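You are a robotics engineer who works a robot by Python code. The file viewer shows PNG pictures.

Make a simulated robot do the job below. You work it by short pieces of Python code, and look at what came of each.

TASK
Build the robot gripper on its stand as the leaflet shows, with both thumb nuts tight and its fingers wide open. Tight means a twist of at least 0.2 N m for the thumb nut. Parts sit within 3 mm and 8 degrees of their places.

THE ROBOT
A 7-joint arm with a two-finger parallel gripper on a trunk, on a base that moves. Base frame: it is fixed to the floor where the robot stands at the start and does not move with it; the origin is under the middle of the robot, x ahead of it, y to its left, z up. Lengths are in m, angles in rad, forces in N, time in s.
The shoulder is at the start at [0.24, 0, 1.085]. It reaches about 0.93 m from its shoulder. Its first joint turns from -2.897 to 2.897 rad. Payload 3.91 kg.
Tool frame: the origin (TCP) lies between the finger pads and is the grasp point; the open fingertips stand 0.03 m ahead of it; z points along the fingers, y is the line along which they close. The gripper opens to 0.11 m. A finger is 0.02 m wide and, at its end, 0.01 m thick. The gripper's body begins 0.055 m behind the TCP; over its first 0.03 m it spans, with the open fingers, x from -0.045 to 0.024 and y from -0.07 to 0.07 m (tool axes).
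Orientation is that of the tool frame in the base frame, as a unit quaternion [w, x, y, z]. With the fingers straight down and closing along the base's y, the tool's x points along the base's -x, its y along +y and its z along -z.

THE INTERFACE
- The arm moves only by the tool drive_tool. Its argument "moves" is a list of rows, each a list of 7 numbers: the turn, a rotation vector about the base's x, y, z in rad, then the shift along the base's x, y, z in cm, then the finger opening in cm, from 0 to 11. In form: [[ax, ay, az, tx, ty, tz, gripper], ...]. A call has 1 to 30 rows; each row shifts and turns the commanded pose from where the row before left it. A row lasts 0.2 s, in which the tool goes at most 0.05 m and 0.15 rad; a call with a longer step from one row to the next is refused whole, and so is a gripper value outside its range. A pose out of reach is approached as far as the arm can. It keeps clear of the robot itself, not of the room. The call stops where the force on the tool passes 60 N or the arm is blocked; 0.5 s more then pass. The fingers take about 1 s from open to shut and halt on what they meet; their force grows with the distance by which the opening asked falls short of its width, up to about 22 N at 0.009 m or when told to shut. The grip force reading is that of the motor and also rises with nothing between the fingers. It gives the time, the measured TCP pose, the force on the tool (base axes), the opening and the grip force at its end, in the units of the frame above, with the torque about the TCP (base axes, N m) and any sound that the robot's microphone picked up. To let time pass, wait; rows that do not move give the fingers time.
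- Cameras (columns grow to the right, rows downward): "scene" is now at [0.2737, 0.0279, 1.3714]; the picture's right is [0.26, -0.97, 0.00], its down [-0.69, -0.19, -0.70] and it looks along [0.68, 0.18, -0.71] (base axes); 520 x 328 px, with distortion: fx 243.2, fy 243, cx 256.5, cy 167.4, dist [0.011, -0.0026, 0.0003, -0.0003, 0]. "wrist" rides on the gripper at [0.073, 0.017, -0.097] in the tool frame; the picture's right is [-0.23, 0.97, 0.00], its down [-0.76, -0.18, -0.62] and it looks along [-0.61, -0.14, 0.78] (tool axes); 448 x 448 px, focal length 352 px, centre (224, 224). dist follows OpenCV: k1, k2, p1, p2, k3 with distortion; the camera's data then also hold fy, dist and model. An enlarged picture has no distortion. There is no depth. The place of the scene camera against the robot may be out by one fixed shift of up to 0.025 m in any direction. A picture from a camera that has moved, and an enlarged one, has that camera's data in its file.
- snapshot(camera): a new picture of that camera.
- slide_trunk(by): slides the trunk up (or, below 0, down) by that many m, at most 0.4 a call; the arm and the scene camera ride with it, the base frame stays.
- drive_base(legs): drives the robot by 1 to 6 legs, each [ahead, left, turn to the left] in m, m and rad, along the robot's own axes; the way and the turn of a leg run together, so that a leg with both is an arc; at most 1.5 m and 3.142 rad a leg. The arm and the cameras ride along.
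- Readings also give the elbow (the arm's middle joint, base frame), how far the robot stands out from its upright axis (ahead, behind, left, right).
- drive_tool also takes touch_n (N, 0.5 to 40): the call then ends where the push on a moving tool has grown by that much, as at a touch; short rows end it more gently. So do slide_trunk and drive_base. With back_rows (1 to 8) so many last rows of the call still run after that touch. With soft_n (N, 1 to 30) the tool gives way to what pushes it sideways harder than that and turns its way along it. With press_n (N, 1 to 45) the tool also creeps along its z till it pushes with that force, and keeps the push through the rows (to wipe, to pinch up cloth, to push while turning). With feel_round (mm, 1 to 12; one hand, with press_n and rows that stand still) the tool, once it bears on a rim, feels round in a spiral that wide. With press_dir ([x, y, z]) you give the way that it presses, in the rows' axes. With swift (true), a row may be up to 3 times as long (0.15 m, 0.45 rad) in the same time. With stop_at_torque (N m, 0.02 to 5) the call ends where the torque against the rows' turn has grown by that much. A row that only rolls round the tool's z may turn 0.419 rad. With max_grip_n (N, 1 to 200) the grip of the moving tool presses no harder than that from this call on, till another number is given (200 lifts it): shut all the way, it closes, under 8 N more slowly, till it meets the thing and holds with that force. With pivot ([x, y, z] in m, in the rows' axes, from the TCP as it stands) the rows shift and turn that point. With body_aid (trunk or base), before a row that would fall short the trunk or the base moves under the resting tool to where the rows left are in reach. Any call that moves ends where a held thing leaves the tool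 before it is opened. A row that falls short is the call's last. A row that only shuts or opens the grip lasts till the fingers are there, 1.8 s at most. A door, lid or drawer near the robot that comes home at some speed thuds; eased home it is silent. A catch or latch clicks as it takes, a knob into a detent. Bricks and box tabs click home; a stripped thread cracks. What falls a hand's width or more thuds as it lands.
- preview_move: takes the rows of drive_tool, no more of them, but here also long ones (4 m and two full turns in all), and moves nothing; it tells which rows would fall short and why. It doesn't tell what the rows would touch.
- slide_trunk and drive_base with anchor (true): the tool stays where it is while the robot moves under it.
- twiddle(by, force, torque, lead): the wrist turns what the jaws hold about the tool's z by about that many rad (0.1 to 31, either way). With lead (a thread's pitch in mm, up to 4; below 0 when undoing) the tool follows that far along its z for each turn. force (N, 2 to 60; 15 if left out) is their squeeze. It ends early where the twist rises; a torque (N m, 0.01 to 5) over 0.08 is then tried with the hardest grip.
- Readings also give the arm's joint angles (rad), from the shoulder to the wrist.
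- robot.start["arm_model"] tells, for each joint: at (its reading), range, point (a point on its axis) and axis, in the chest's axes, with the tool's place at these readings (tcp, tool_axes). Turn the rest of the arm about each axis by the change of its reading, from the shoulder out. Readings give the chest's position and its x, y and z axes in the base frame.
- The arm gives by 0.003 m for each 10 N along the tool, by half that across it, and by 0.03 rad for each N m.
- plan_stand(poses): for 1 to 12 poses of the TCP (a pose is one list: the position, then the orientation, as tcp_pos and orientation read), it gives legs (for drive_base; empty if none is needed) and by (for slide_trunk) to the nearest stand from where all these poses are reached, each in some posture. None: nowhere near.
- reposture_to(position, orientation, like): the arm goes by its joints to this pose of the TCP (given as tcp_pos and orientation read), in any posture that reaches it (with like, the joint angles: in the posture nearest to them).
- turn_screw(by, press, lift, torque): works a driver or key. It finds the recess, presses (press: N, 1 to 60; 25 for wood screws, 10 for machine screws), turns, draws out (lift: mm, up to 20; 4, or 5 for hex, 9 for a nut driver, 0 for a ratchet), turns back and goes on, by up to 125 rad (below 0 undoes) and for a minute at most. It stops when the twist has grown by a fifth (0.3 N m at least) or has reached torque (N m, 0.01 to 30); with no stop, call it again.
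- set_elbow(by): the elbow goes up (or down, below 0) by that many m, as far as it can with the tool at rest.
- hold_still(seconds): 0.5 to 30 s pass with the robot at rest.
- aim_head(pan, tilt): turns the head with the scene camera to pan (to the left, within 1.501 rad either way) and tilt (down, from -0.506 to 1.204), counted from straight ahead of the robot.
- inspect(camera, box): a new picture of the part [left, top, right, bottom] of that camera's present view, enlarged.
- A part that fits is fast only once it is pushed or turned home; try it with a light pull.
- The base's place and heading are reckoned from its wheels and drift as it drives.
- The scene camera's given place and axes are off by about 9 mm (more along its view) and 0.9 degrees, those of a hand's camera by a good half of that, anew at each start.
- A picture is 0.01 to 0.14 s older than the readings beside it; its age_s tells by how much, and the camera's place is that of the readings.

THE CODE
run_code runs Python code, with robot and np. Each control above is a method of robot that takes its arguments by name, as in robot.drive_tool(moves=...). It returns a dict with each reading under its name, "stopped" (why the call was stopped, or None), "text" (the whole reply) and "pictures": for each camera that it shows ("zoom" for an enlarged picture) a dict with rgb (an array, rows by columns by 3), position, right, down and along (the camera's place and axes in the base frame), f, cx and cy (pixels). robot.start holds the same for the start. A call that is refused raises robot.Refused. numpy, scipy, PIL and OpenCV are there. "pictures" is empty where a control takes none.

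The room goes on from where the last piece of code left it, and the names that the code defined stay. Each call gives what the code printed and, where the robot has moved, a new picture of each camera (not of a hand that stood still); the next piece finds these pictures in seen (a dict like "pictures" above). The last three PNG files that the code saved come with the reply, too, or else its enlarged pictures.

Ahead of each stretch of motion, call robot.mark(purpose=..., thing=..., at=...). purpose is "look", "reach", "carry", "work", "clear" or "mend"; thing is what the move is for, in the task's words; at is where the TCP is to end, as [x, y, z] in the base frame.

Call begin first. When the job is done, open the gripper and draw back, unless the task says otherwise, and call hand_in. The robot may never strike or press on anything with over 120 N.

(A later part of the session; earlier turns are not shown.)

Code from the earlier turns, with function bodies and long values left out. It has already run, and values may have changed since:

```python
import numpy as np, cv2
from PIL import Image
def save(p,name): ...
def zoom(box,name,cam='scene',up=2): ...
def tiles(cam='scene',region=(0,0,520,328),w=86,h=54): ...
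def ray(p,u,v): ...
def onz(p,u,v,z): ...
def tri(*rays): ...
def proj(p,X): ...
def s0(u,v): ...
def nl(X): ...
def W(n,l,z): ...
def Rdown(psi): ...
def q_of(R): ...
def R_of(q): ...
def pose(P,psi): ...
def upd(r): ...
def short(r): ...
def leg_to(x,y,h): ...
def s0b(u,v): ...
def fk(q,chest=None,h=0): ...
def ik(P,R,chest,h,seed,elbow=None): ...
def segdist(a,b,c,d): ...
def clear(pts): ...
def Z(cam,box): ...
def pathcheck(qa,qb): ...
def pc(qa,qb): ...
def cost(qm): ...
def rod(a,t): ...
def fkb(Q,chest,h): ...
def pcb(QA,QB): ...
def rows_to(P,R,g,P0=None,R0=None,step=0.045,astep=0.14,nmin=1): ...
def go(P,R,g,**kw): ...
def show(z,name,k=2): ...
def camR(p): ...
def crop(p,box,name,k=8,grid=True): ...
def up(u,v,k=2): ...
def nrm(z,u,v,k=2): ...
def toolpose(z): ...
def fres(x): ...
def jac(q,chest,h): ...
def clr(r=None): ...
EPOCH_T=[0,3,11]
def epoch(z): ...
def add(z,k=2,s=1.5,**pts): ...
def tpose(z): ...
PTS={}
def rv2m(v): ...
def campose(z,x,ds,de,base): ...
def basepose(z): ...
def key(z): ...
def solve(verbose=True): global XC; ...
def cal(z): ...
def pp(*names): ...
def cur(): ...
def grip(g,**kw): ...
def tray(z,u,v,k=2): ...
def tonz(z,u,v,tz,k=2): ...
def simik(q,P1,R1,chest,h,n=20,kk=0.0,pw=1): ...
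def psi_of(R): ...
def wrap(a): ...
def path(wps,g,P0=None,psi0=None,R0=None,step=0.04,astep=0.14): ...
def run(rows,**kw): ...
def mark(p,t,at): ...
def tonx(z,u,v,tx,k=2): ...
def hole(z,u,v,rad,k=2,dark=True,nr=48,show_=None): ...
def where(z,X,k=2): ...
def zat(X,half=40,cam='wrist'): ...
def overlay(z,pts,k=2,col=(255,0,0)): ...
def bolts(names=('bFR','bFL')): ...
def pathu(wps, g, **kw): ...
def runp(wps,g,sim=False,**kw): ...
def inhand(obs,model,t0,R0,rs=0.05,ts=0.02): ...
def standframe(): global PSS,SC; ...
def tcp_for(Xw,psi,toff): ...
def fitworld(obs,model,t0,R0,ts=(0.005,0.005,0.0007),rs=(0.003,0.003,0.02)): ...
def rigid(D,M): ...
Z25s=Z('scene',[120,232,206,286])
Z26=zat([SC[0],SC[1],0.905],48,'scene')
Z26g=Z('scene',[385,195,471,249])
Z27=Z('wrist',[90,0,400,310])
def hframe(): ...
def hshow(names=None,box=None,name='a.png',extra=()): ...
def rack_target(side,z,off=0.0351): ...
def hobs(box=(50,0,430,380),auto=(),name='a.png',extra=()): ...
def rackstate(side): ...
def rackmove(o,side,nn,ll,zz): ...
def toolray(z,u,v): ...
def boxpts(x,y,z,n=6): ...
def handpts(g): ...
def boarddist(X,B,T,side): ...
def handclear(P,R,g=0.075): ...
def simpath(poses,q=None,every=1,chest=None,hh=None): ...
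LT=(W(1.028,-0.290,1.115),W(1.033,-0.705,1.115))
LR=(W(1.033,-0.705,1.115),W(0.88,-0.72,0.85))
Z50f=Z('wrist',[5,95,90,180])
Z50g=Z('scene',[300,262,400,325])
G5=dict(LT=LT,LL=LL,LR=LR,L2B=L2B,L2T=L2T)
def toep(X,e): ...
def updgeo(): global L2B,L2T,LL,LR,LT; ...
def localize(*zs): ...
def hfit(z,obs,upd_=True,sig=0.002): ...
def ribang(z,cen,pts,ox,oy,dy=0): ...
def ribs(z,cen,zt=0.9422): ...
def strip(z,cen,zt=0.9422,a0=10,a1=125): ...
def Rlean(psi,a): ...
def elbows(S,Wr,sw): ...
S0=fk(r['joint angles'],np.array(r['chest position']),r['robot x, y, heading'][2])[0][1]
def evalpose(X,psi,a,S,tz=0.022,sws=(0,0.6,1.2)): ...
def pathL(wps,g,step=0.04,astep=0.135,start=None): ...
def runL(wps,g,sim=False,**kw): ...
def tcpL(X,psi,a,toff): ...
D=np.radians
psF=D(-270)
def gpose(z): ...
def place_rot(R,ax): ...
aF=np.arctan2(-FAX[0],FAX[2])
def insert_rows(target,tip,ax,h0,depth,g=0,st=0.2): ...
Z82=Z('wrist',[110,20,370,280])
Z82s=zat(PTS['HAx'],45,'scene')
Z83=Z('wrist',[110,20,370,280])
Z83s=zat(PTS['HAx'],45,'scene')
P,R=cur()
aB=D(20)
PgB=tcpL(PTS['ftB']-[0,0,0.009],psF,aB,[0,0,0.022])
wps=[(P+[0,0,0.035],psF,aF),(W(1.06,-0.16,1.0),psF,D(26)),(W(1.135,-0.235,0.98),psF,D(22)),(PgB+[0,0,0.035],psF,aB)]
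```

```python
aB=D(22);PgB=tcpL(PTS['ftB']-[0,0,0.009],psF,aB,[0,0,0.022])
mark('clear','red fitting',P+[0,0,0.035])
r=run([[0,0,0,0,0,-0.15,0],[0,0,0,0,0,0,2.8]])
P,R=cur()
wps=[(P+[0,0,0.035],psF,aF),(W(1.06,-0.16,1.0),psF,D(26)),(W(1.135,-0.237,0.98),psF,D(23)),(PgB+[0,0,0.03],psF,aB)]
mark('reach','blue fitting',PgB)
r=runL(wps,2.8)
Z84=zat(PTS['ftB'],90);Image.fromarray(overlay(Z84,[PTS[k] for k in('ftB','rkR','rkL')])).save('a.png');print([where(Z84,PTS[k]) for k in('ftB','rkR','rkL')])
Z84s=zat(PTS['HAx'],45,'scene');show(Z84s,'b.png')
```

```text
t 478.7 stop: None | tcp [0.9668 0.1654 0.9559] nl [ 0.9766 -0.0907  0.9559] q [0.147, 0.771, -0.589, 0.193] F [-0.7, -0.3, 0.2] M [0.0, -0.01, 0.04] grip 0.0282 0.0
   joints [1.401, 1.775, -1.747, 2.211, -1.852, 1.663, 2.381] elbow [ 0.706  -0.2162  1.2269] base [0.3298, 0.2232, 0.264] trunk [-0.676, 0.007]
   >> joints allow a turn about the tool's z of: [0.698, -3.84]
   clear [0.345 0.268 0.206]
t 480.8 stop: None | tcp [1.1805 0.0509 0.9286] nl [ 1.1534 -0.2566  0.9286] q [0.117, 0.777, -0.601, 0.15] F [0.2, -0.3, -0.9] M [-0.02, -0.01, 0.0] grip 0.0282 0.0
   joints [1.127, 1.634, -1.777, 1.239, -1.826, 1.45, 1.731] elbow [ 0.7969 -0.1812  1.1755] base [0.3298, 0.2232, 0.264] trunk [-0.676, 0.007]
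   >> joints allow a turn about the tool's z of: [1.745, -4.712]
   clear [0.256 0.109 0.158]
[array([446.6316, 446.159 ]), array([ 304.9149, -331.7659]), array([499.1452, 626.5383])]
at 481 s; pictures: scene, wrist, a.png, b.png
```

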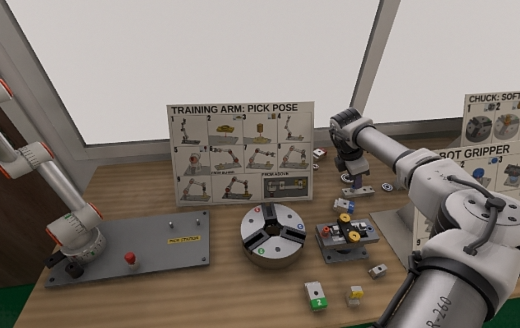

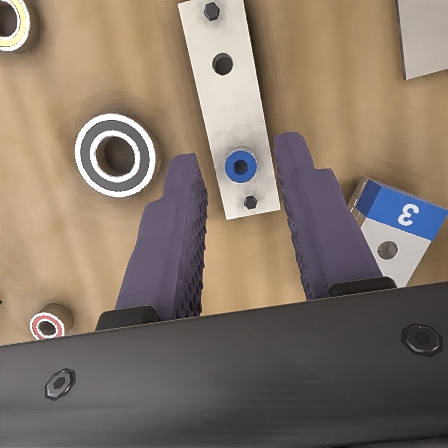

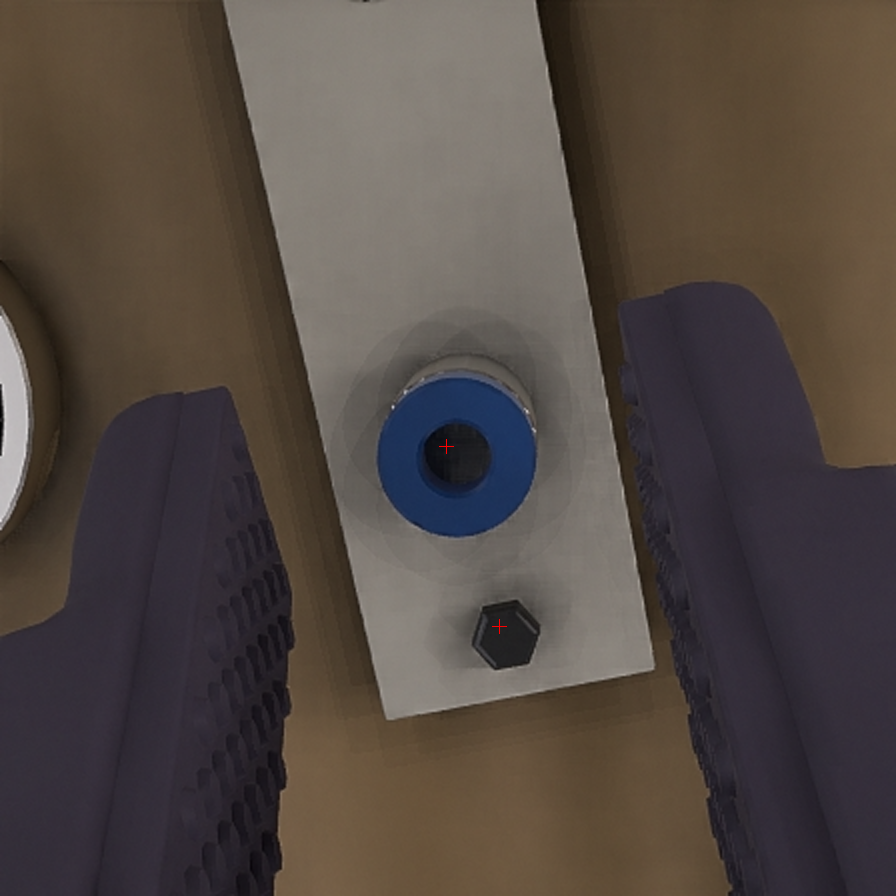

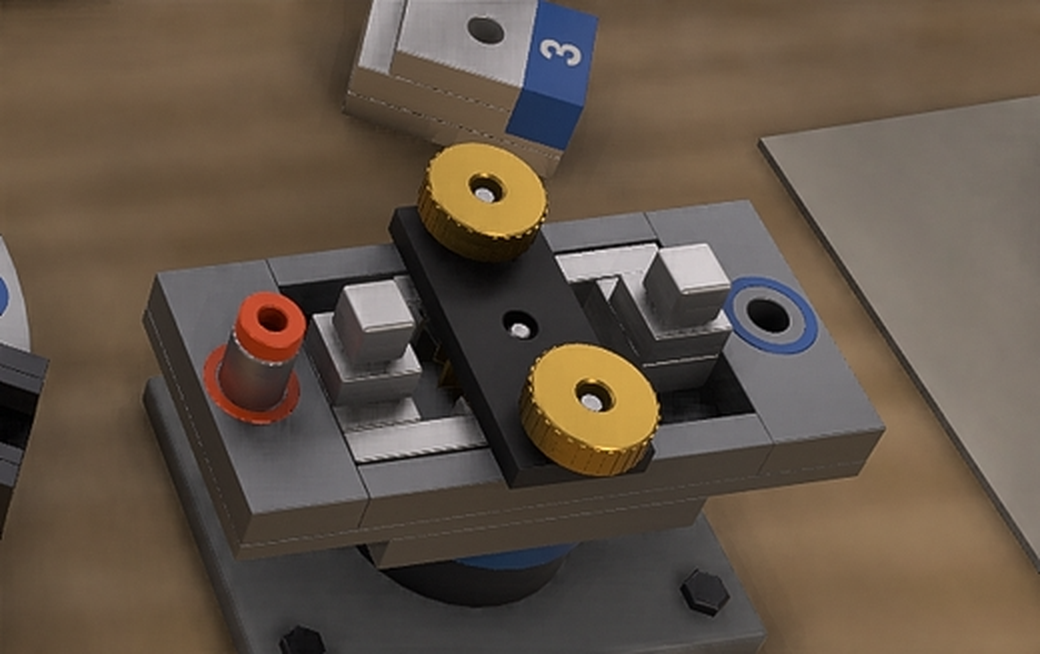

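```python
add(Z84,s=1.0,ftB=(455,458),rkL=(506,637));localize(Z84)
r=runL([(PgB,psF,aB)],2.8,step=0.014)
r=grip(0)
Z85=Z('wrist',[175,125,315,265])
mark('carry','blue fitting',PTS['HB']+[0,0,0.034])
r=run([[0,0,0,0,0,v,0] for v in (0.3,0.6,1,1.5,2)])
Z86=Z('wrist',[175,125,315,265]);Image.fromarray(overlay(Z85,[PTS[k] for k in('ftB','rkL')])).save('a.png');show(Z86,'b.png');print([where(Z85,PTS[k]) for k in('ftB','rkL')])
```

```text
loc [ 0.0008 -0.0009 -0.0002 -0.0002 -0.0001  0.0001] [-0.2  0.1  0.1 -0.2]
t 482.3 stop: None | tcp [1.1815 0.0487 0.9003] nl [ 1.1538 -0.259   0.9003] q [0.116, 0.779, -0.597, 0.15] F [0.4, -0.8, -0.3] M [0.0, 0.02, -0.04] grip 0.0282 0.1
   joints [1.122, 1.595, -1.803, 1.227, -1.854, 1.412, 1.735] elbow [ 0.8027 -0.1785  1.1621] base [0.3298, 0.2232, 0.264] trunk [-0.676, 0.007]
   >> joints allow a turn about the tool's z of: [1.571, -4.712]
   clear [0.248 0.106 0.163]
t 483.3 stop: None | tcp [1.1815 0.0489 0.9003] nl [ 1.1538 -0.2588  0.9003] q [0.115, 0.781, -0.596, 0.151] F [1.1, -0.2, 0.2] M [-0.01, -0.02, -0.01] grip 0.0132 22.2
   joints [1.122, 1.597, -1.803, 1.229, -1.854, 1.41, 1.731] elbow [ 0.8027 -0.1785  1.1621] base [0.3298, 0.2232, 0.264] trunk [-0.676, 0.007]
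   >> mean force: [0.0, -0.14, 0.35]
   >> joints allow a turn about the tool's z of: [1.571, -4.712]
t 484.9 stop: None | tcp [1.1806 0.0482 0.9528] nl [ 1.1528 -0.2592  0.9528] q [0.115, 0.781, -0.596, 0.151] F [0.6, 0.8, -0.3] M [0.0, -0.01, -0.01] grip 0.0132 22.0
   joints [1.136, 1.669, -1.754, 1.25, -1.799, 1.473, 1.705] elbow [ 0.7945 -0.1807  1.1914] base [0.3298, 0.2232, 0.264] trunk [-0.676, 0.007]
   >> joints allow a turn about the tool's z of: [1.745, -4.712]
   clear [0.264 0.115 0.151]
[array([407.7747, 347.6345]), array([483.7035, 606.6767])]
at 485 s; pictures: scene, wrist, a.png, b.png
```

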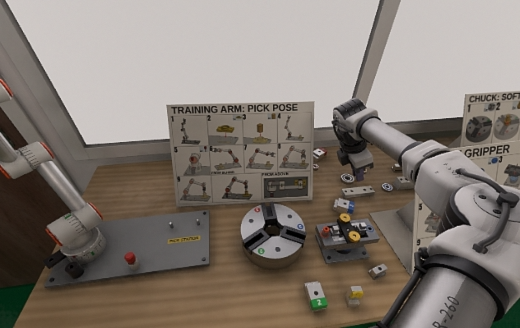

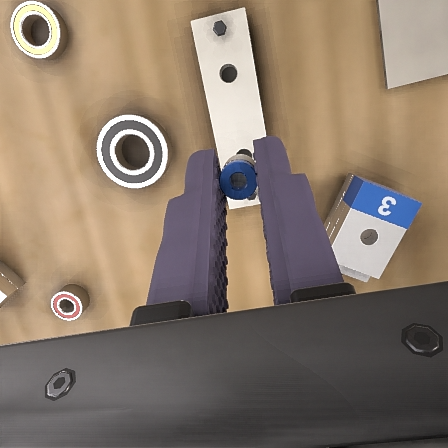

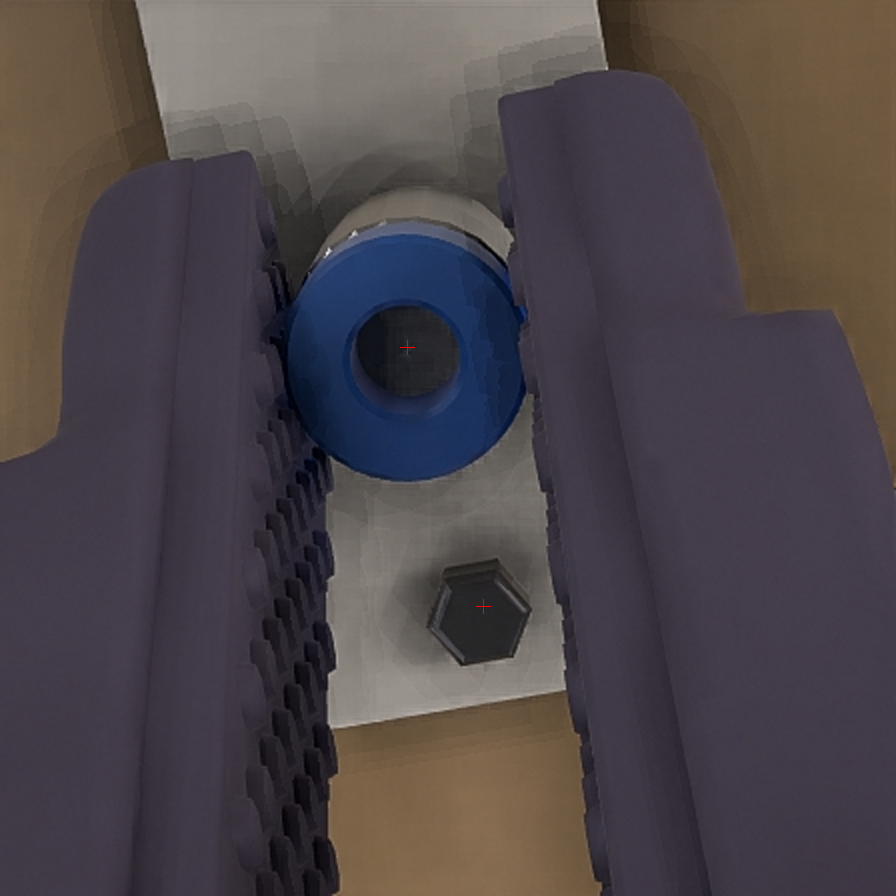

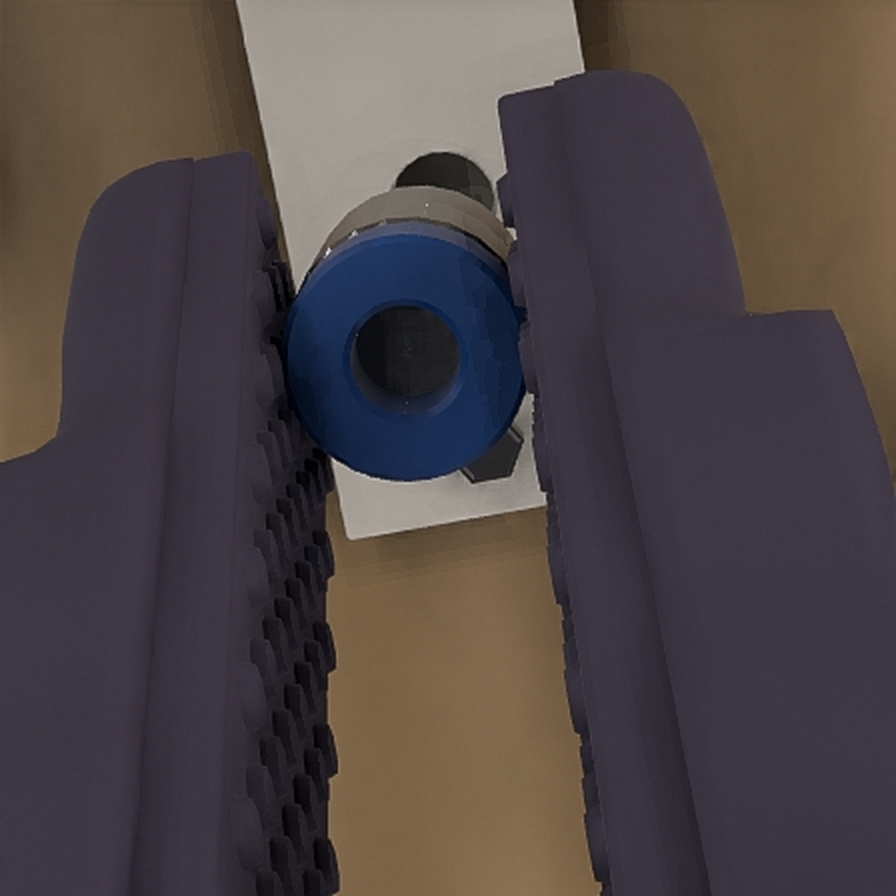

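```python
add(Z85,s=1.0,ftB=(405,358),rkL=(480,616));localize(Z85)
Pg,Rg=gpose(Z85);FAX=Rg.inv().apply([0,0,-1.])
o,dd=tray(Z86,405,358,2);ow,dw=Pg+Rg.apply(o),Rg.apply(dd);FT=o+dd*(PTS['ftB'][2]-ow[2])/dw[2];TIP=FT+FAX*0.0326;aF=np.arctan2(-FAX[0],FAX[2]);print(FT*1000,FAX,np.degrees(aF))
Ph=tcpL(PTS['HB']+[0,0,0.006],psF,aF,TIP);print(nl(Ph))
wps=[(W(1.135,-0.23,0.99),psF,aF),(W(1.075,-0.18,1.005),psF,aF),(W(1.0,-0.188,1.005),psF,aF),(W(0.98,-0.206,0.995),psF,aF),(Ph,psF,aF)]
rows=runL(wps,0,sim=1,step=0.03)
```

```text
loc [-0.0001 -0.0005 -0.0002 -0.0003  0.0004  0.0005] [-0.5  0.2  0.7 -0.3]
[ 3.2004  0.0899 14.7734] [-0.3732 -0.001   0.9277] 21.915862465262066
[ 0.9788 -0.2099  0.9714]
[ 1.16  1.71 -1.73  1.33 -1.78  1.51  1.75] el [ 0.79 -0.18  1.2 ] tcp [ 1.145 -0.244  0.977] [0.276 0.131 0.147] hand L/main 0.05 0.074
[ 1.2   1.74 -1.71  1.43 -1.76  1.55  1.81] el [ 0.77 -0.19  1.22] tcp [ 1.131 -0.225  0.992] [0.29  0.148 0.144] hand L/main 0.05 0.06
[ 1.25  1.76 -1.69  1.55 -1.75  1.57  1.88] el [ 0.76 -0.2   1.22] tcp [ 1.112 -0.204  1.   ] [0.304 0.165 0.145] hand L/main 0.056 0.051
[ 1.3   1.77 -1.67  1.67 -1.74  1.59  1.94] el [ 0.74 -0.2   1.23] tcp [ 1.089 -0.186  1.004] [0.32  0.18  0.146] hand L/main 0.075 0.053
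[ 1.37  1.78 -1.66  1.78 -1.73  1.6   1.99] el [ 0.72 -0.21  1.23] tcp [ 1.062 -0.178  1.005] [0.339 0.19  0.139] hand L/main 0.091 0.059
[ 1.44  1.79 -1.65  1.88 -1.73  1.59  2.01] el [ 0.69 -0.22  1.24] tcp [ 1.032 -0.179  1.005] [0.362 0.195 0.125] hand L/main 0.116 0.057
[ 1.53  1.8  -1.64  1.95 -1.73  1.59  2.  ] el [ 0.66 -0.22  1.24] tcp [ 1.004 -0.186  1.005] [0.387 0.195 0.109] hand L/main 0.142 0.055
[ 1.6   1.79 -1.64  1.99 -1.75  1.56  1.97] el [ 0.64 -0.22  1.24] tcp [ 0.982 -0.203  0.998] [0.406 0.183 0.09 ] hand L/main 0.164 0.053
[ 1.61  1.76 -1.69  1.99 -1.81  1.53  1.97] el [ 0.63 -0.23  1.22] tcp [ 0.979 -0.21   0.971] [0.401 0.169 0.086] hand L/main 0.159 0.04
worst-case forearm [0.107 0.121 0.137 0.153 0.169 0.18  0.187 0.191 0.183 0.169]
9 every row is in reach
at 485 s; pictures: scene, wrist
```

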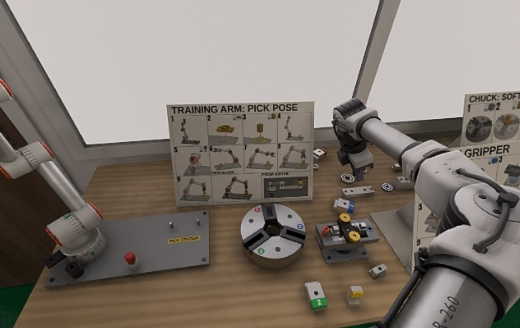

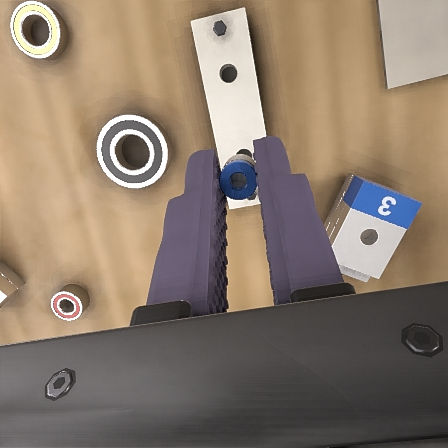

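```python
wps[3]=(W(0.98,-0.208,0.995),psF,aF)
r=runL(wps,0,step=0.03)
Z87=hobs(box=(110,80,370,340))
Z87s=zat(PTS['HB']+[0,0,0.01],22,'scene');P,R=cur();Image.fromarray(overlay(Z87s,[PTS['HB'],P+R.apply(TIP)])).save('b.png')
```

```text
t 487.2 stop: None | tcp [0.9986 0.0518 0.9722] nl [ 0.9779 -0.2086  0.9722] q [0.117, 0.779, -0.598, 0.153] F [-0.9, 0.3, -0.5] M [0.02, -0.03, 0.01] grip 0.0132 22.0
   joints [1.604, 1.754, -1.695, 1.991, -1.812, 1.531, 1.981] elbow [ 0.6354 -0.2236  1.2242] base [0.3298, 0.2232, 0.264] trunk [-0.676, 0.007]
   >> joints allow a turn about the tool's z of: [1.047, -4.189]
   clear [0.402 0.171 0.087]
{'HR': (604, 1028), 'HB': (457, 293), 'HAx': (538, 715), 'SF': (746, 730), 'SB': (346, 789), 'CFL': (803, 1064), 'CBL': (434, 1104), 'CFR': (671, 159), 'CBR': (221, 256), 'PFL': (735, 931), 'PBL': (446, 967), 'PFR': (645, 368), 'PBR': (318, 431)}
at 487 s; pictures: scene, wrist, a.png, b.png
```

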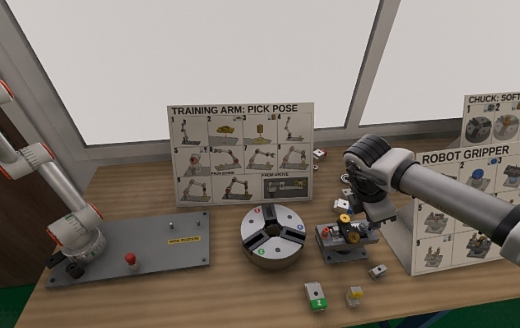

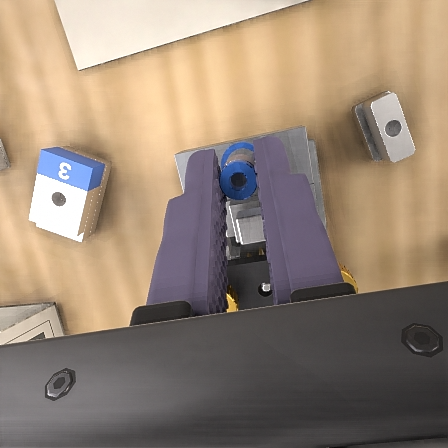

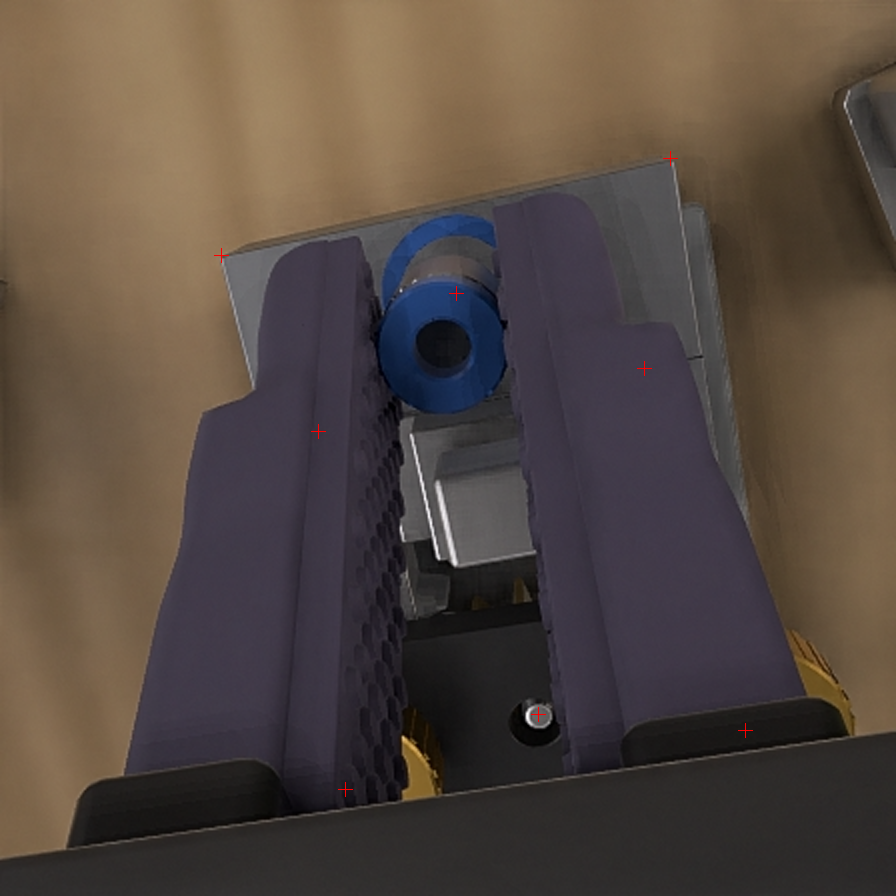

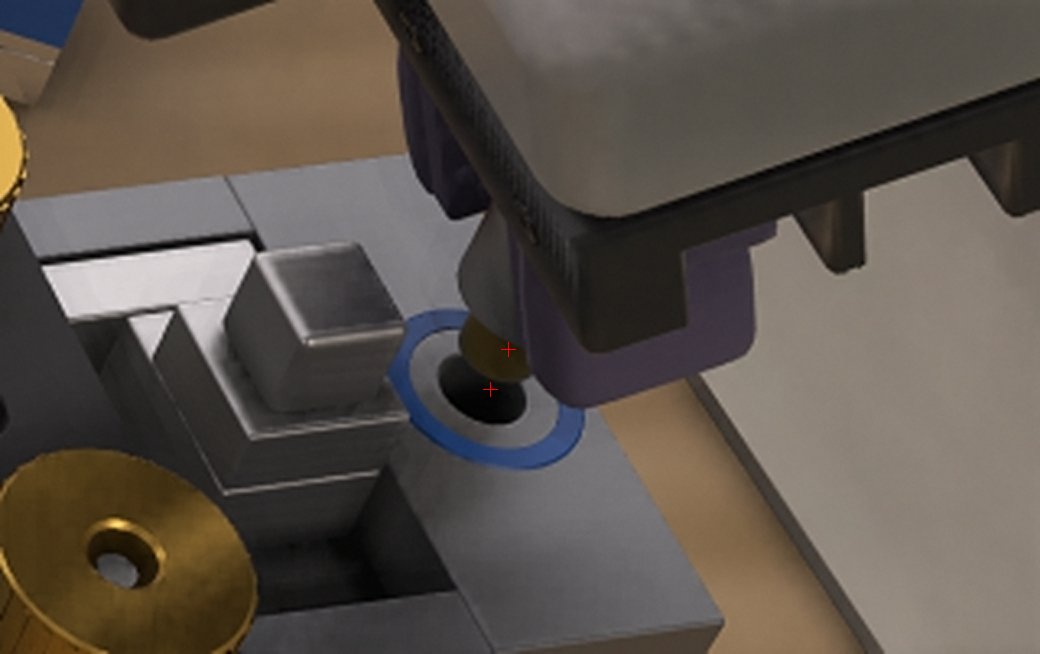

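```python
x=hfit(Z87,[(Z87,'CBR',(222,257)),(Z87,'CFR',(674,161)),(Z87,'HAx',(538,715))])
P,R=cur();tip=P+R.apply(TIP);d=PTS['HB']-tip;print('tip',nl(tip),'d',d*1000,'axis',np.degrees(R.apply(FAX)[:2]))
rows=insert_rows(PTS['HB'],TIP,FAX,0.003,0.012);print(np.round(rows[0],3),len(rows))
r=run(rows,touch_n=6)
P,R=cur();print('tip',nl(P+R.apply(TIP)),nl(PTS['HB']))
Z88=hobs(box=(110,80,370,340))
Z88s=zat(PTS['HB']+[0,0,0.01],22,'scene');show(Z88s,'b.png')
```

```text
hfit [-0.01  0.03 -3.42  0.05 -0.12 -0.07  0.22  0.09  0.01] [ 0.6 -0.5 -0.7 -0.1  0.2  0.6]
tip [ 0.979  -0.2184  0.9272] d [-0.4354 -0.1464 -6.9155] axis [ 0.1537 -0.1183]
[ 0.002  0.003 -0.    -0.031 -0.024 -0.389  0.   ] 10
t 490.1 stop: stopped in row 10: the force on the tool changed by as much as was asked; the commanded pose now lies on the row's line, as far along as the tool got | tcp [0.9987 0.0512 0.956 ] nl [ 0.9779 -0.2092  0.956 ] q [0.117, 0.779, -0.598, 0.153] F [-0.2, -0.4, 1.0] M [-0.01, 0.02, -0.04] grip 0.0132 21.9
   joints [1.599, 1.735, -1.726, 1.991, -1.841, 1.513, 1.991] elbow [ 0.6385 -0.2277  1.2181] base [0.3298, 0.2232, 0.264] trunk [-0.678, 0.004]
   >> joints allow a turn about the tool's z of: [1.047, -4.189]
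   >> heard: snap
   >> stopped in row 10: the force on the tool changed by as much as was asked; the commanded pose now lies on the row's line, as far along as the tool got
   clear [0.397 0.167 0.09 ]
tip [ 0.978  -0.2181  0.9114] [ 0.9785 -0.2184  0.9202]
{'HR': (604, 1106), 'HB': (446, 311), 'HAx': (534, 773), 'SF': (764, 797), 'SB': (321, 858), 'CFL': (821, 1146), 'CBL': (421, 1185), 'CFR': (683, 164), 'CBR': (186, 269), 'PFL': (747, 1005), 'PBL': (434, 1040), 'PFR': (653, 395), 'PBR': (294, 461)}
at 490 s; pictures: scene, wrist, a.png, b.png
```

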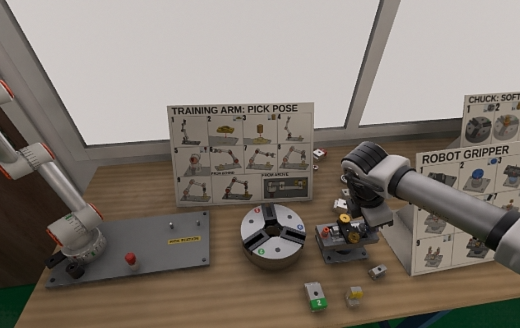

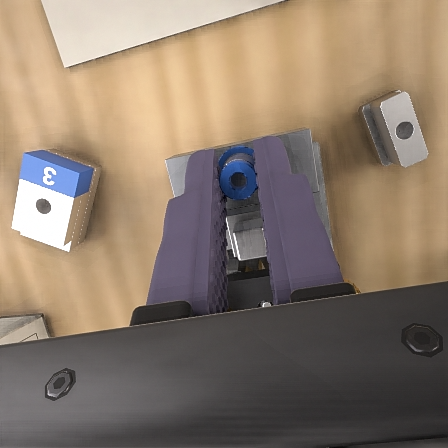

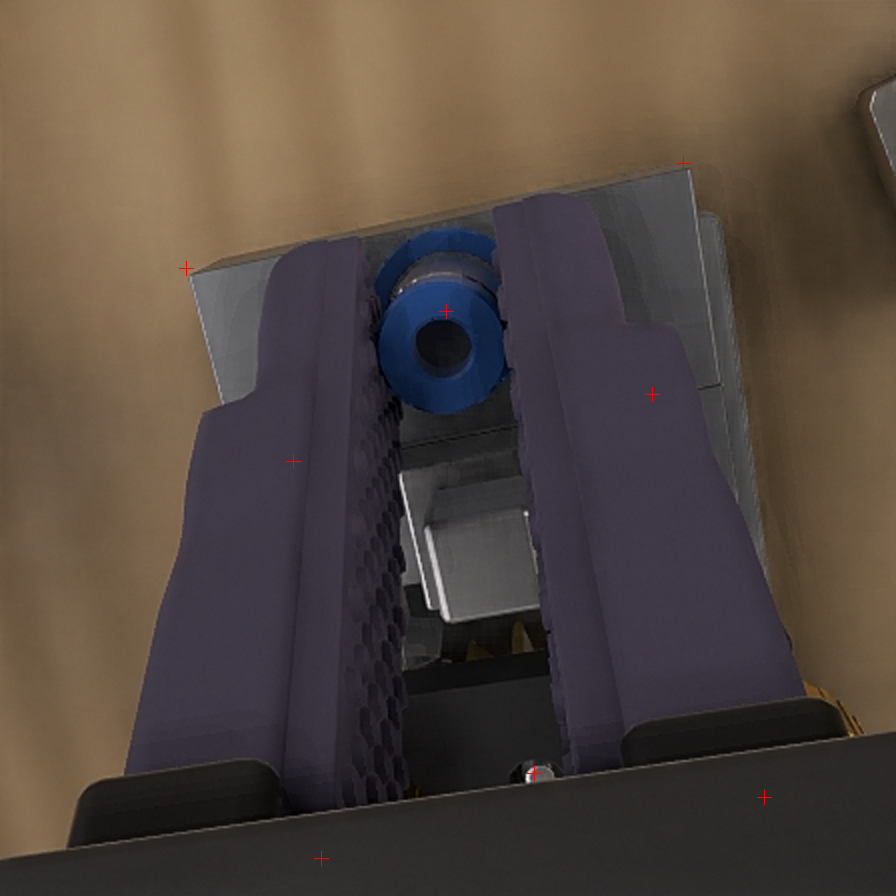

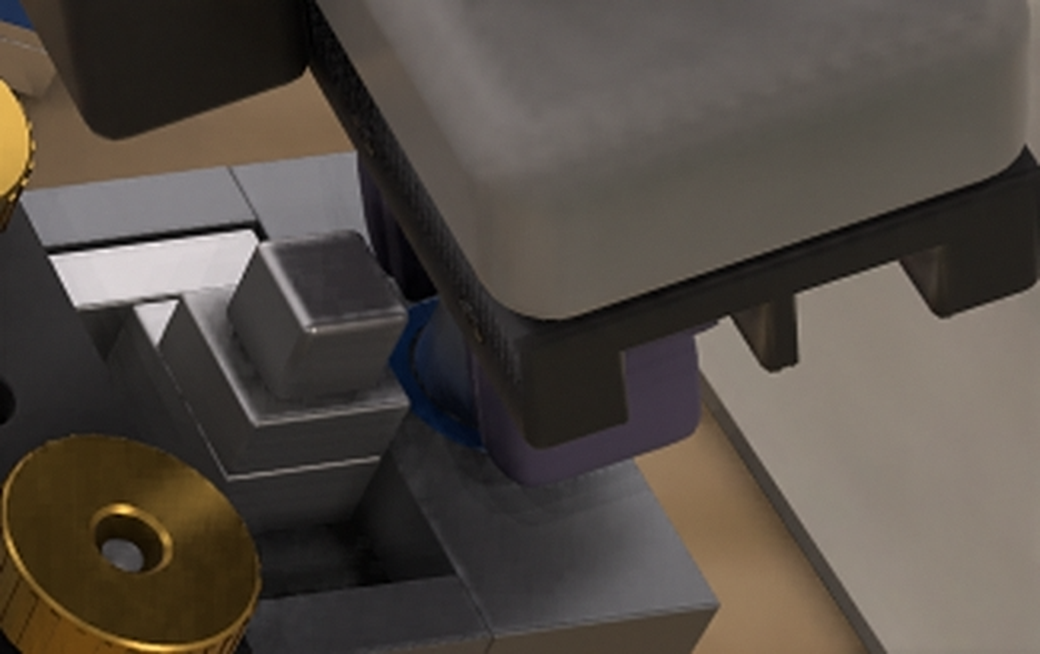

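```python
P,R=cur();mark('work','blue fitting',P)
r=run([[0,0,0,0,0,-0.08,0]]*3+[[0,0,0,0,0,0,0]]*2,touch_n=8)
r=run([[0,0,0,0,0,0.09,0]]*5+[[0,0,0,0,0,0,0]]*3,touch_n=10)
Z89=Z('wrist',[110,80,370,340]);show(Z89,'a.png')
Z89f=zat(W(0.85,-0.135,0.875),25,'scene');show(Z89f,'b.png')
```

```text
t 491.2 stop: None | tcp [0.9988 0.0512 0.9559] nl [ 0.978  -0.2092  0.9559] q [0.117, 0.778, -0.597, 0.153] F [0.4, 0.1, 7.1] M [-0.02, 0.05, 0.04] grip 0.0132 21.6
   joints [1.597, 1.733, -1.726, 1.99, -1.843, 1.515, 1.993] elbow [ 0.6385 -0.2277  1.2181] base [0.3298, 0.2232, 0.264] trunk [-0.678, 0.004]
   >> mean force: [-0.09, -1.36, 7.05]
   >> joints allow a turn about the tool's z of: [1.047, -4.189]
   clear [0.396 0.167 0.091]
t 493.2 stop: None | tcp [0.9989 0.0511 0.9563] nl [ 0.978  -0.2094  0.9563] q [0.115, 0.779, -0.598, 0.15] F [-0.3, 0.9, -4.7] M [0.0, -0.01, 0.03] grip 0.0132 21.7
   joints [1.6, 1.733, -1.723, 1.988, -1.834, 1.513, 1.986] elbow [ 0.6367 -0.2216  1.217 ] base [0.3298, 0.2232, 0.264] trunk [-0.678, 0.004]
   >> mean force: [-0.43, 0.84, -4.44]
   >> joints allow a turn about the tool's z of: [1.047, -4.189]
   clear [0.396 0.166 0.091]
at 493 s; pictures: scene, wrist, a.png, b.png
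```

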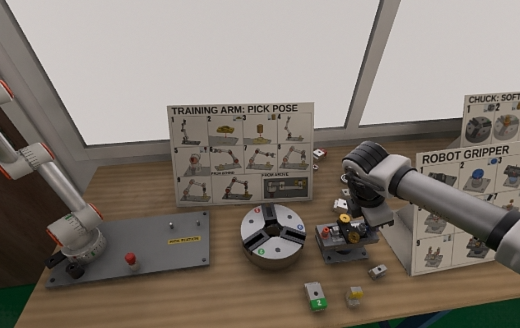

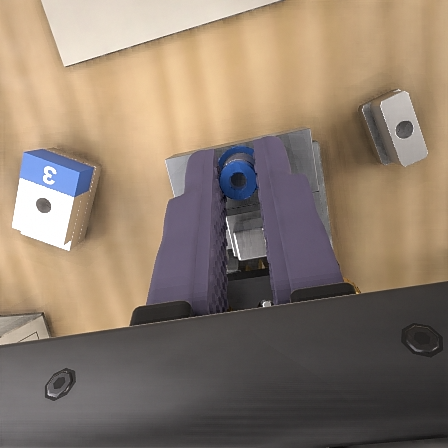

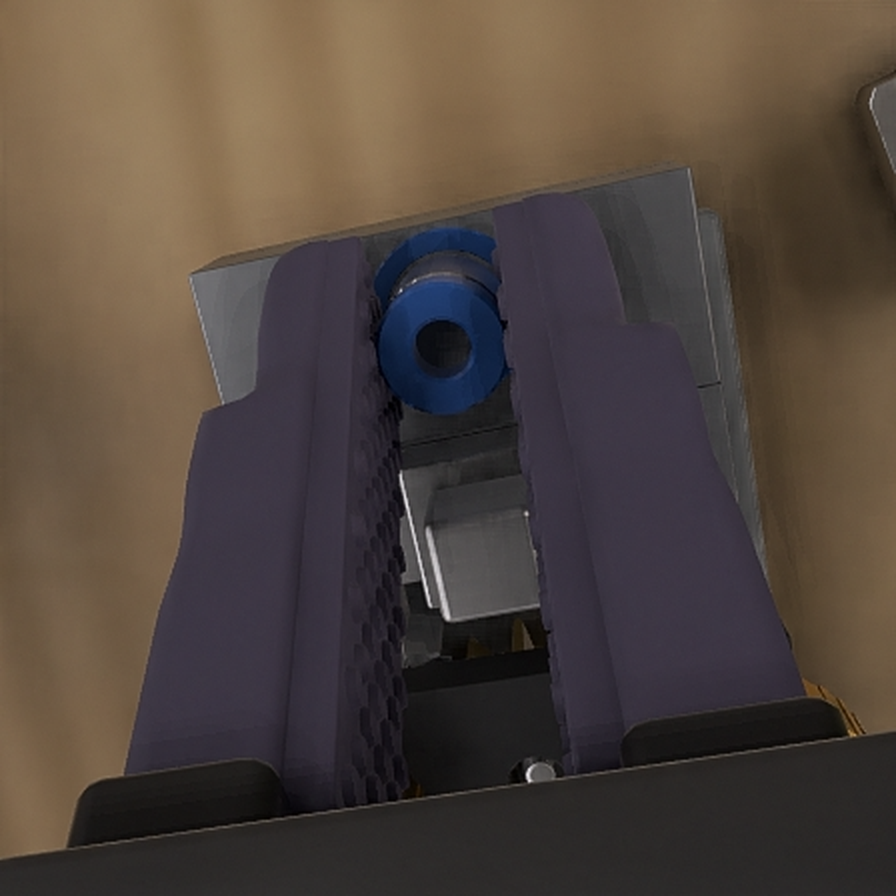

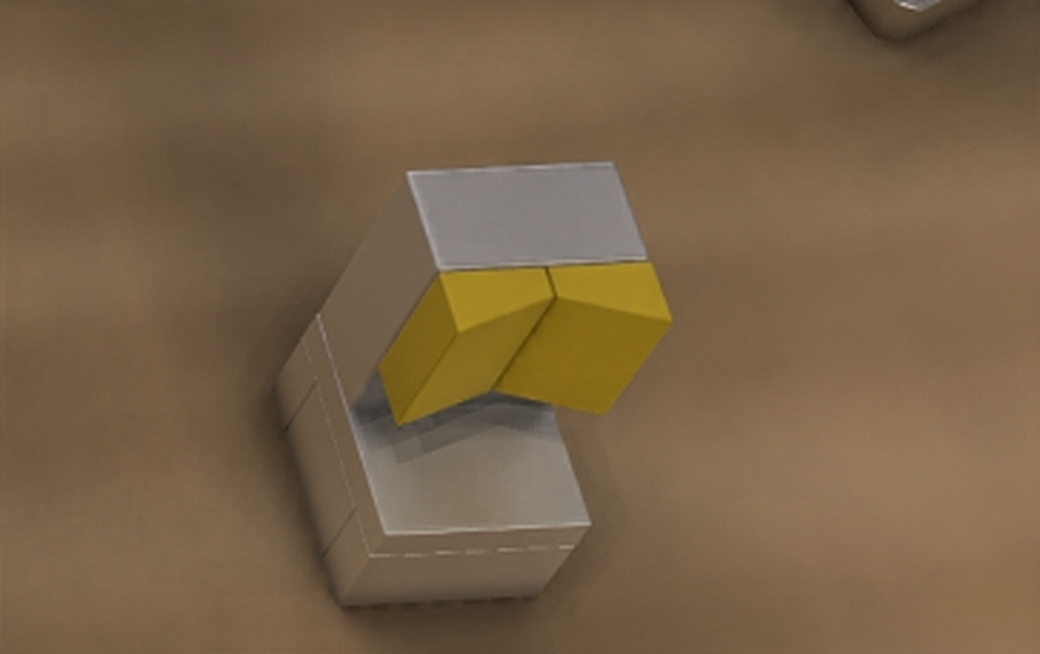

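```python
c=cal(Z89f)
B={k:onz(c,*up(*v),0.8502) for k,v in dict(BL=(273,386),FL=(342,606),FR=(538,595),sB=(285,430),sF=(323,557)).items()}
for k,v in B.items(): print(k,nl(v))
print('len',np.linalg.norm(B['BL']-B['FL']),'wid',np.linalg.norm(B['FR']-B['FL']),'back wall',np.linalg.norm(B['BL']-B['sB']),'front wall',np.linalg.norm(B['FL']-B['sF']))
def height(X,uv):
    zs=np.linspace(0.85,0.93,801);e=[np.linalg.norm(where(Z89f,np.r_[X[:2],z])-uv) for z in zs[::4]];i=np.argmin(e);return round(zs[::4][i],4),round(e[i],1)
print(height(B['BL'],(407,171)),height(B['BL'],(318,315)),height(B['BL'],(303,340)),height(B['FL'],(385,534)),height(B['FL'],(370,555)),height(B['FR'],(591,524)))
zt=height(B['BL'],(407,171))[0]
T={k:onz(c,*up(*v),zt) for k,v in dict(BL=(407,171),BR=(613,162),FL=(440,270),FR=(648,261),pL=(458,332),pR=(672,322),pV=(555,297)).items()}
for k,v in T.items(): print(k,nl(v))
show(Z50f,'a.png');show(Z50g,'b.png')
Z90=Z('scene',[400,225,520,300]);show(Z90,'c.png')
```

```text
BL [ 0.8577 -0.1159  0.8502]
FL [ 0.8358 -0.1141  0.8502]
FR [ 0.8338 -0.1353  0.8502]
sB [ 0.8533 -0.1154  0.8502]
sF [ 0.8406 -0.1141  0.8502]
len 0.02205042548650645 wid 0.021236759841593997 back wall 0.0045098606208595704 front wall 0.004836196622373921
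(np.float64(0.9056), np.float64(0.9)) (np.float64(0.8692), np.float64(1.1)) (np.float64(0.8628), np.float64(1.2)) (np.float64(0.8696), np.float64(5.7)) (np.float64(0.8636), np.float64(6.1)) (np.float64(0.87), np.float64(0.8))
BL [ 0.8577 -0.1159  0.9056]
BR [ 0.8555 -0.1372  0.9056]
FL [ 0.848  -0.115   0.9056]
FR [ 0.8458 -0.1362  0.9056]
pL [ 0.8421 -0.1142  0.9056]
pR [ 0.84   -0.1359  0.9056]
pV [ 0.8439 -0.1253  0.9056]
at 493 s; pictures: a.png, b.png, c.png
```

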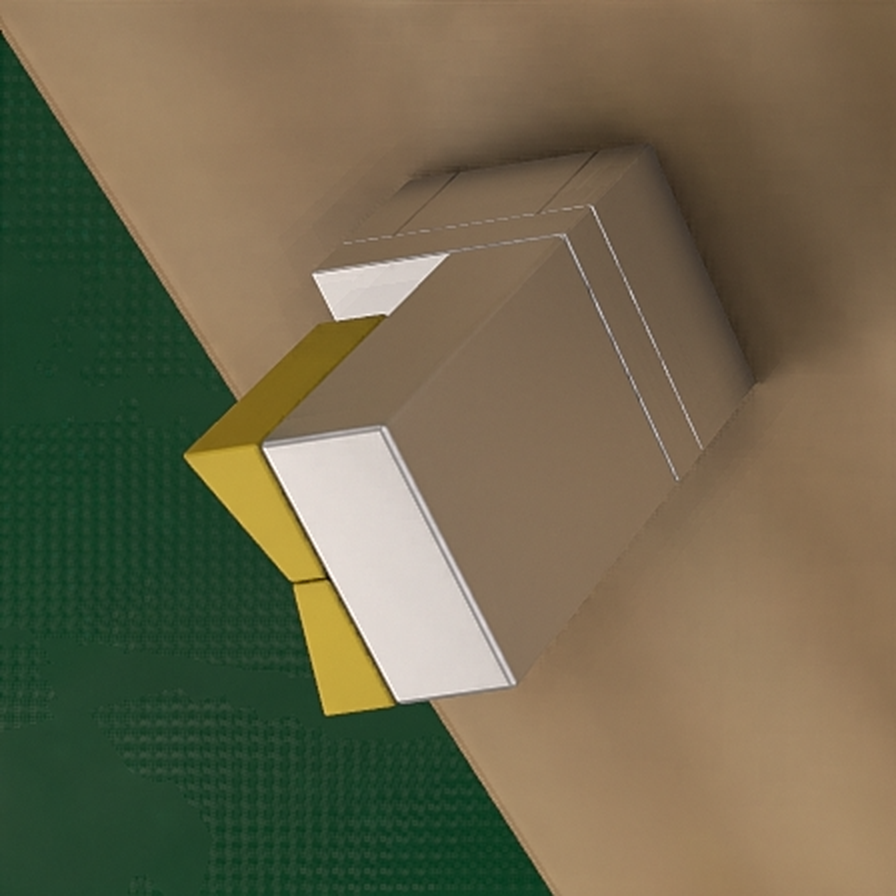

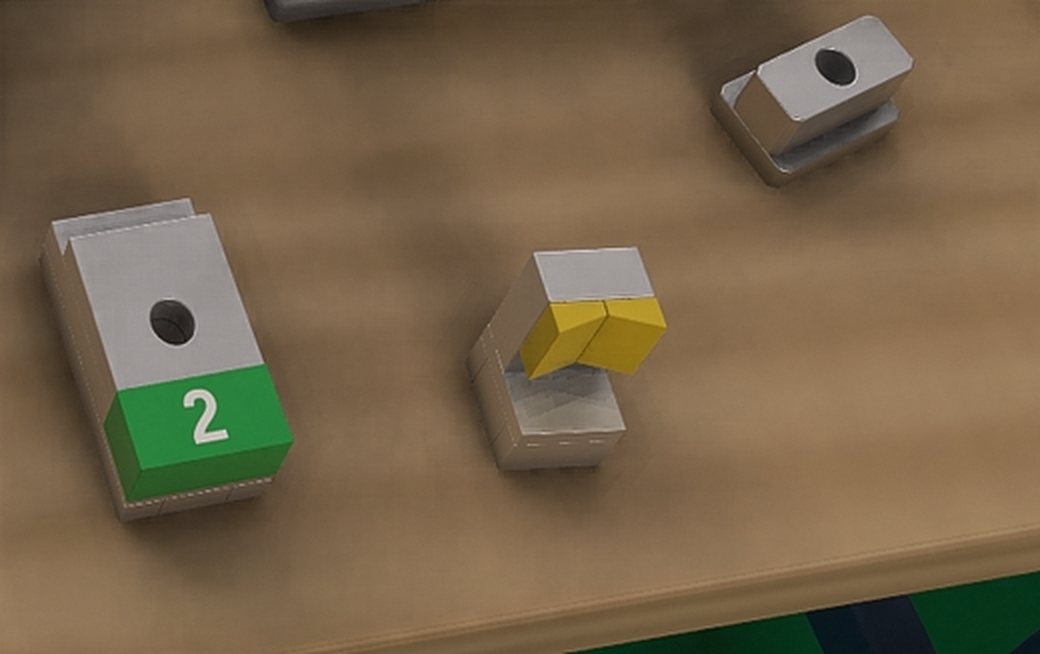

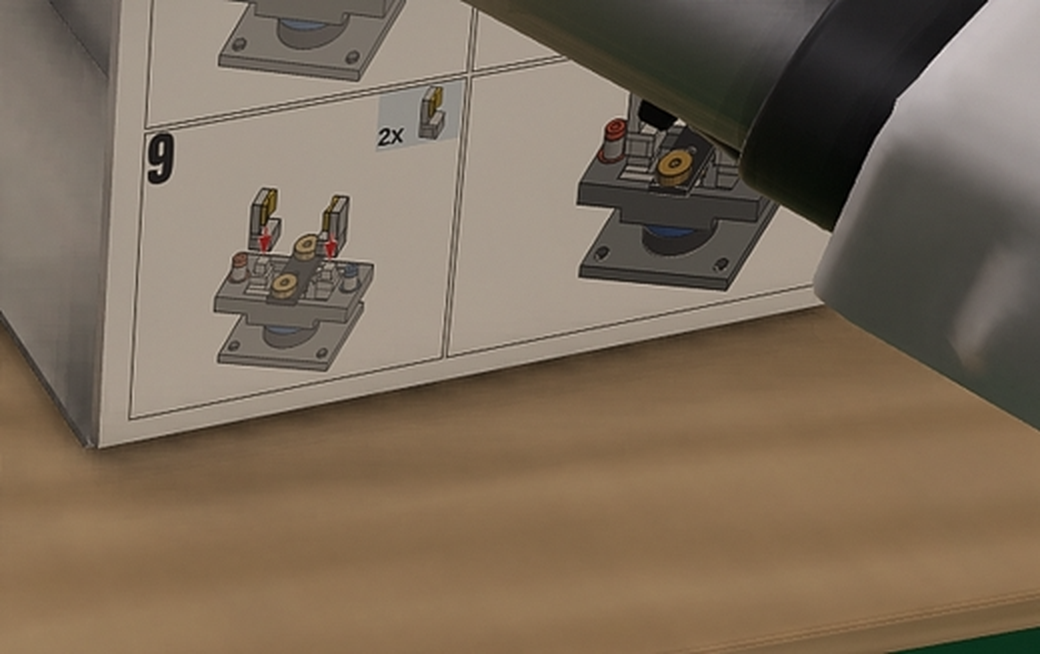

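```python
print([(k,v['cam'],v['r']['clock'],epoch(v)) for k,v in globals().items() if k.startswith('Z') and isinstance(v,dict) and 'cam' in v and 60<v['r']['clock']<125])
print(EPOCH_T)
show(Z26g,'a.png'); print({k:np.round(nl(np.array(v).reshape(-1,3)[0]),4) for k,v in G5.items()}, [nl(x) for x in LR])
```

```text
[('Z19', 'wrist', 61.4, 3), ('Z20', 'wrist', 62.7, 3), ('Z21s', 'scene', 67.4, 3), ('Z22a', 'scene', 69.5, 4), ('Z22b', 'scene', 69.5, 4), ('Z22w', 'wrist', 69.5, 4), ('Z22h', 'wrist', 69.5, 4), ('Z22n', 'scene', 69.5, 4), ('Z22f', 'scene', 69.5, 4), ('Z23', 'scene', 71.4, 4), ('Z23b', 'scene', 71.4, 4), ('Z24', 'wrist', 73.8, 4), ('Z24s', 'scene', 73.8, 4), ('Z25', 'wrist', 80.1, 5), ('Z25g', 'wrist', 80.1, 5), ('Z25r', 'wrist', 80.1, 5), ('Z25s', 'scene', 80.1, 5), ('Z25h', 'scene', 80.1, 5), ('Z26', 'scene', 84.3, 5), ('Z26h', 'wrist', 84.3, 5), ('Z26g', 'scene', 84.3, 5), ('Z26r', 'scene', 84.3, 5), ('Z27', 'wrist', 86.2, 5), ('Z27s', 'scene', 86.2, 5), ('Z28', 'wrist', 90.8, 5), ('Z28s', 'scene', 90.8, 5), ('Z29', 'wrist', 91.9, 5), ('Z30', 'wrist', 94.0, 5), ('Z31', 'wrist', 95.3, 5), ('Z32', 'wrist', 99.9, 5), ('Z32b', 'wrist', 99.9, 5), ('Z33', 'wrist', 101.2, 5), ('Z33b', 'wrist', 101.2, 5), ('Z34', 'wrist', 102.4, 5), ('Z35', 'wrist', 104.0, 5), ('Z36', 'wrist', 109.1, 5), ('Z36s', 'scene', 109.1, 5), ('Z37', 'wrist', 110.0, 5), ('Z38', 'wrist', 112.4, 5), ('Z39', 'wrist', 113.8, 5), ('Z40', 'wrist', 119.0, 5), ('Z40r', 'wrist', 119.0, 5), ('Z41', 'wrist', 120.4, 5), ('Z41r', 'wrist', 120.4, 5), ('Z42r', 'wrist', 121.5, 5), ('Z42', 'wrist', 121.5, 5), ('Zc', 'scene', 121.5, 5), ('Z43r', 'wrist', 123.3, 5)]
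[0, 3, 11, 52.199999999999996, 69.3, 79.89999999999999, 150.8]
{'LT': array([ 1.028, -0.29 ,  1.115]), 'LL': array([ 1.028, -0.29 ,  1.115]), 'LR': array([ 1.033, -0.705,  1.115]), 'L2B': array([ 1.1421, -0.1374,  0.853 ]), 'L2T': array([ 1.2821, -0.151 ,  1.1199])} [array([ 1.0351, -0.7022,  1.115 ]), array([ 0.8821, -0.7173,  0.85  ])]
at 493 s; pictures: a.png
```

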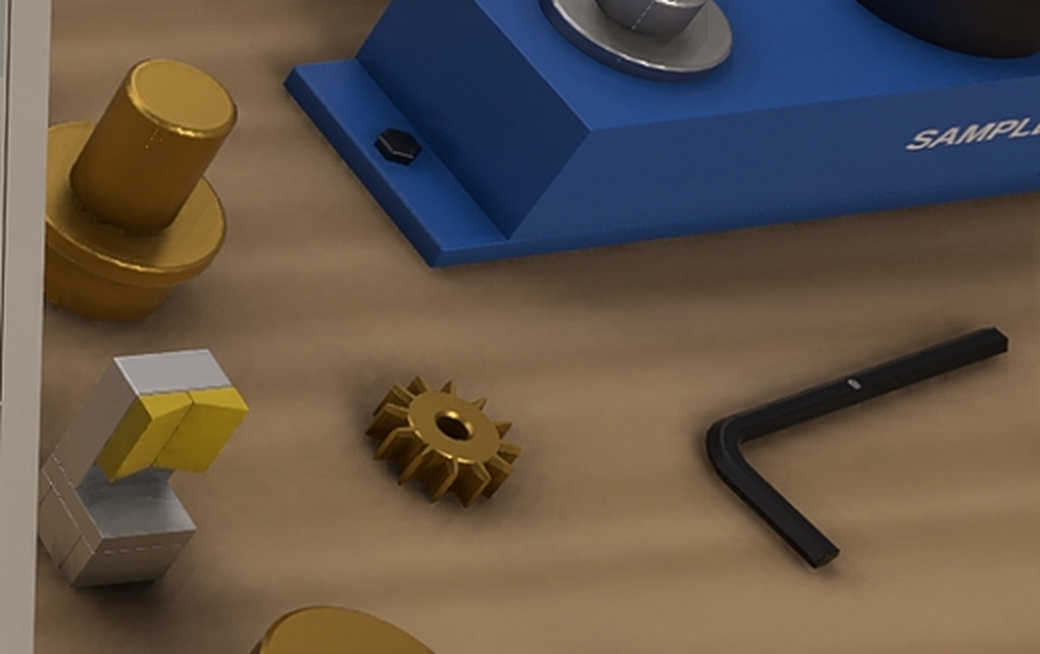

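```python
c=cal(Z26g)
for k,v in dict(BL=(115,357),BR=(210,349),FL=(139,395),FR=(233,386)).items(): print(k,nl(onz(c,*up(*v),0.9056)))
for k,v in dict(FL=(75,587),FR=(160,579)).items(): print('bot',k,nl(onz(c,*up(*v),0.8502)))
print('brass top',nl(onz(c,*up(181,97),0.905)),'cyl',nl(onz(c,*up(345,640),0.90)))
print('base then',Z26g['r']['robot x, y, heading'],nl(np.array(c['position'])))
lr=[LR[0]+(LR[1]-LR[0])*t for t in np.linspace(0,1,6)]
Image.fromarray(overlay(Z26,lr+[LT[1]])).save('a.png');Image.fromarray(overlay(Z27,lr)).save('b.png');Image.fromarray(overlay(Z25s,lr)).save('c.png')
```

```text
BL [ 0.9669 -0.7568  0.9056]
BR [ 0.9658 -0.7784  0.9056]
FL [ 0.9572 -0.7563  0.9056]
FR [ 0.9564 -0.7776  0.9056]
bot FL [ 0.945  -0.7566  0.8502]
bot FR [ 0.9441 -0.7766  0.8502]
brass top [ 1.0326 -0.8143  0.905 ] cyl [ 0.9007 -0.7683  0.9   ]
base then [0.4198, -0.2277, 0.257] [ 0.6471 -0.3397  1.4341]
at 493 s; pictures: a.png, b.png, c.png
```

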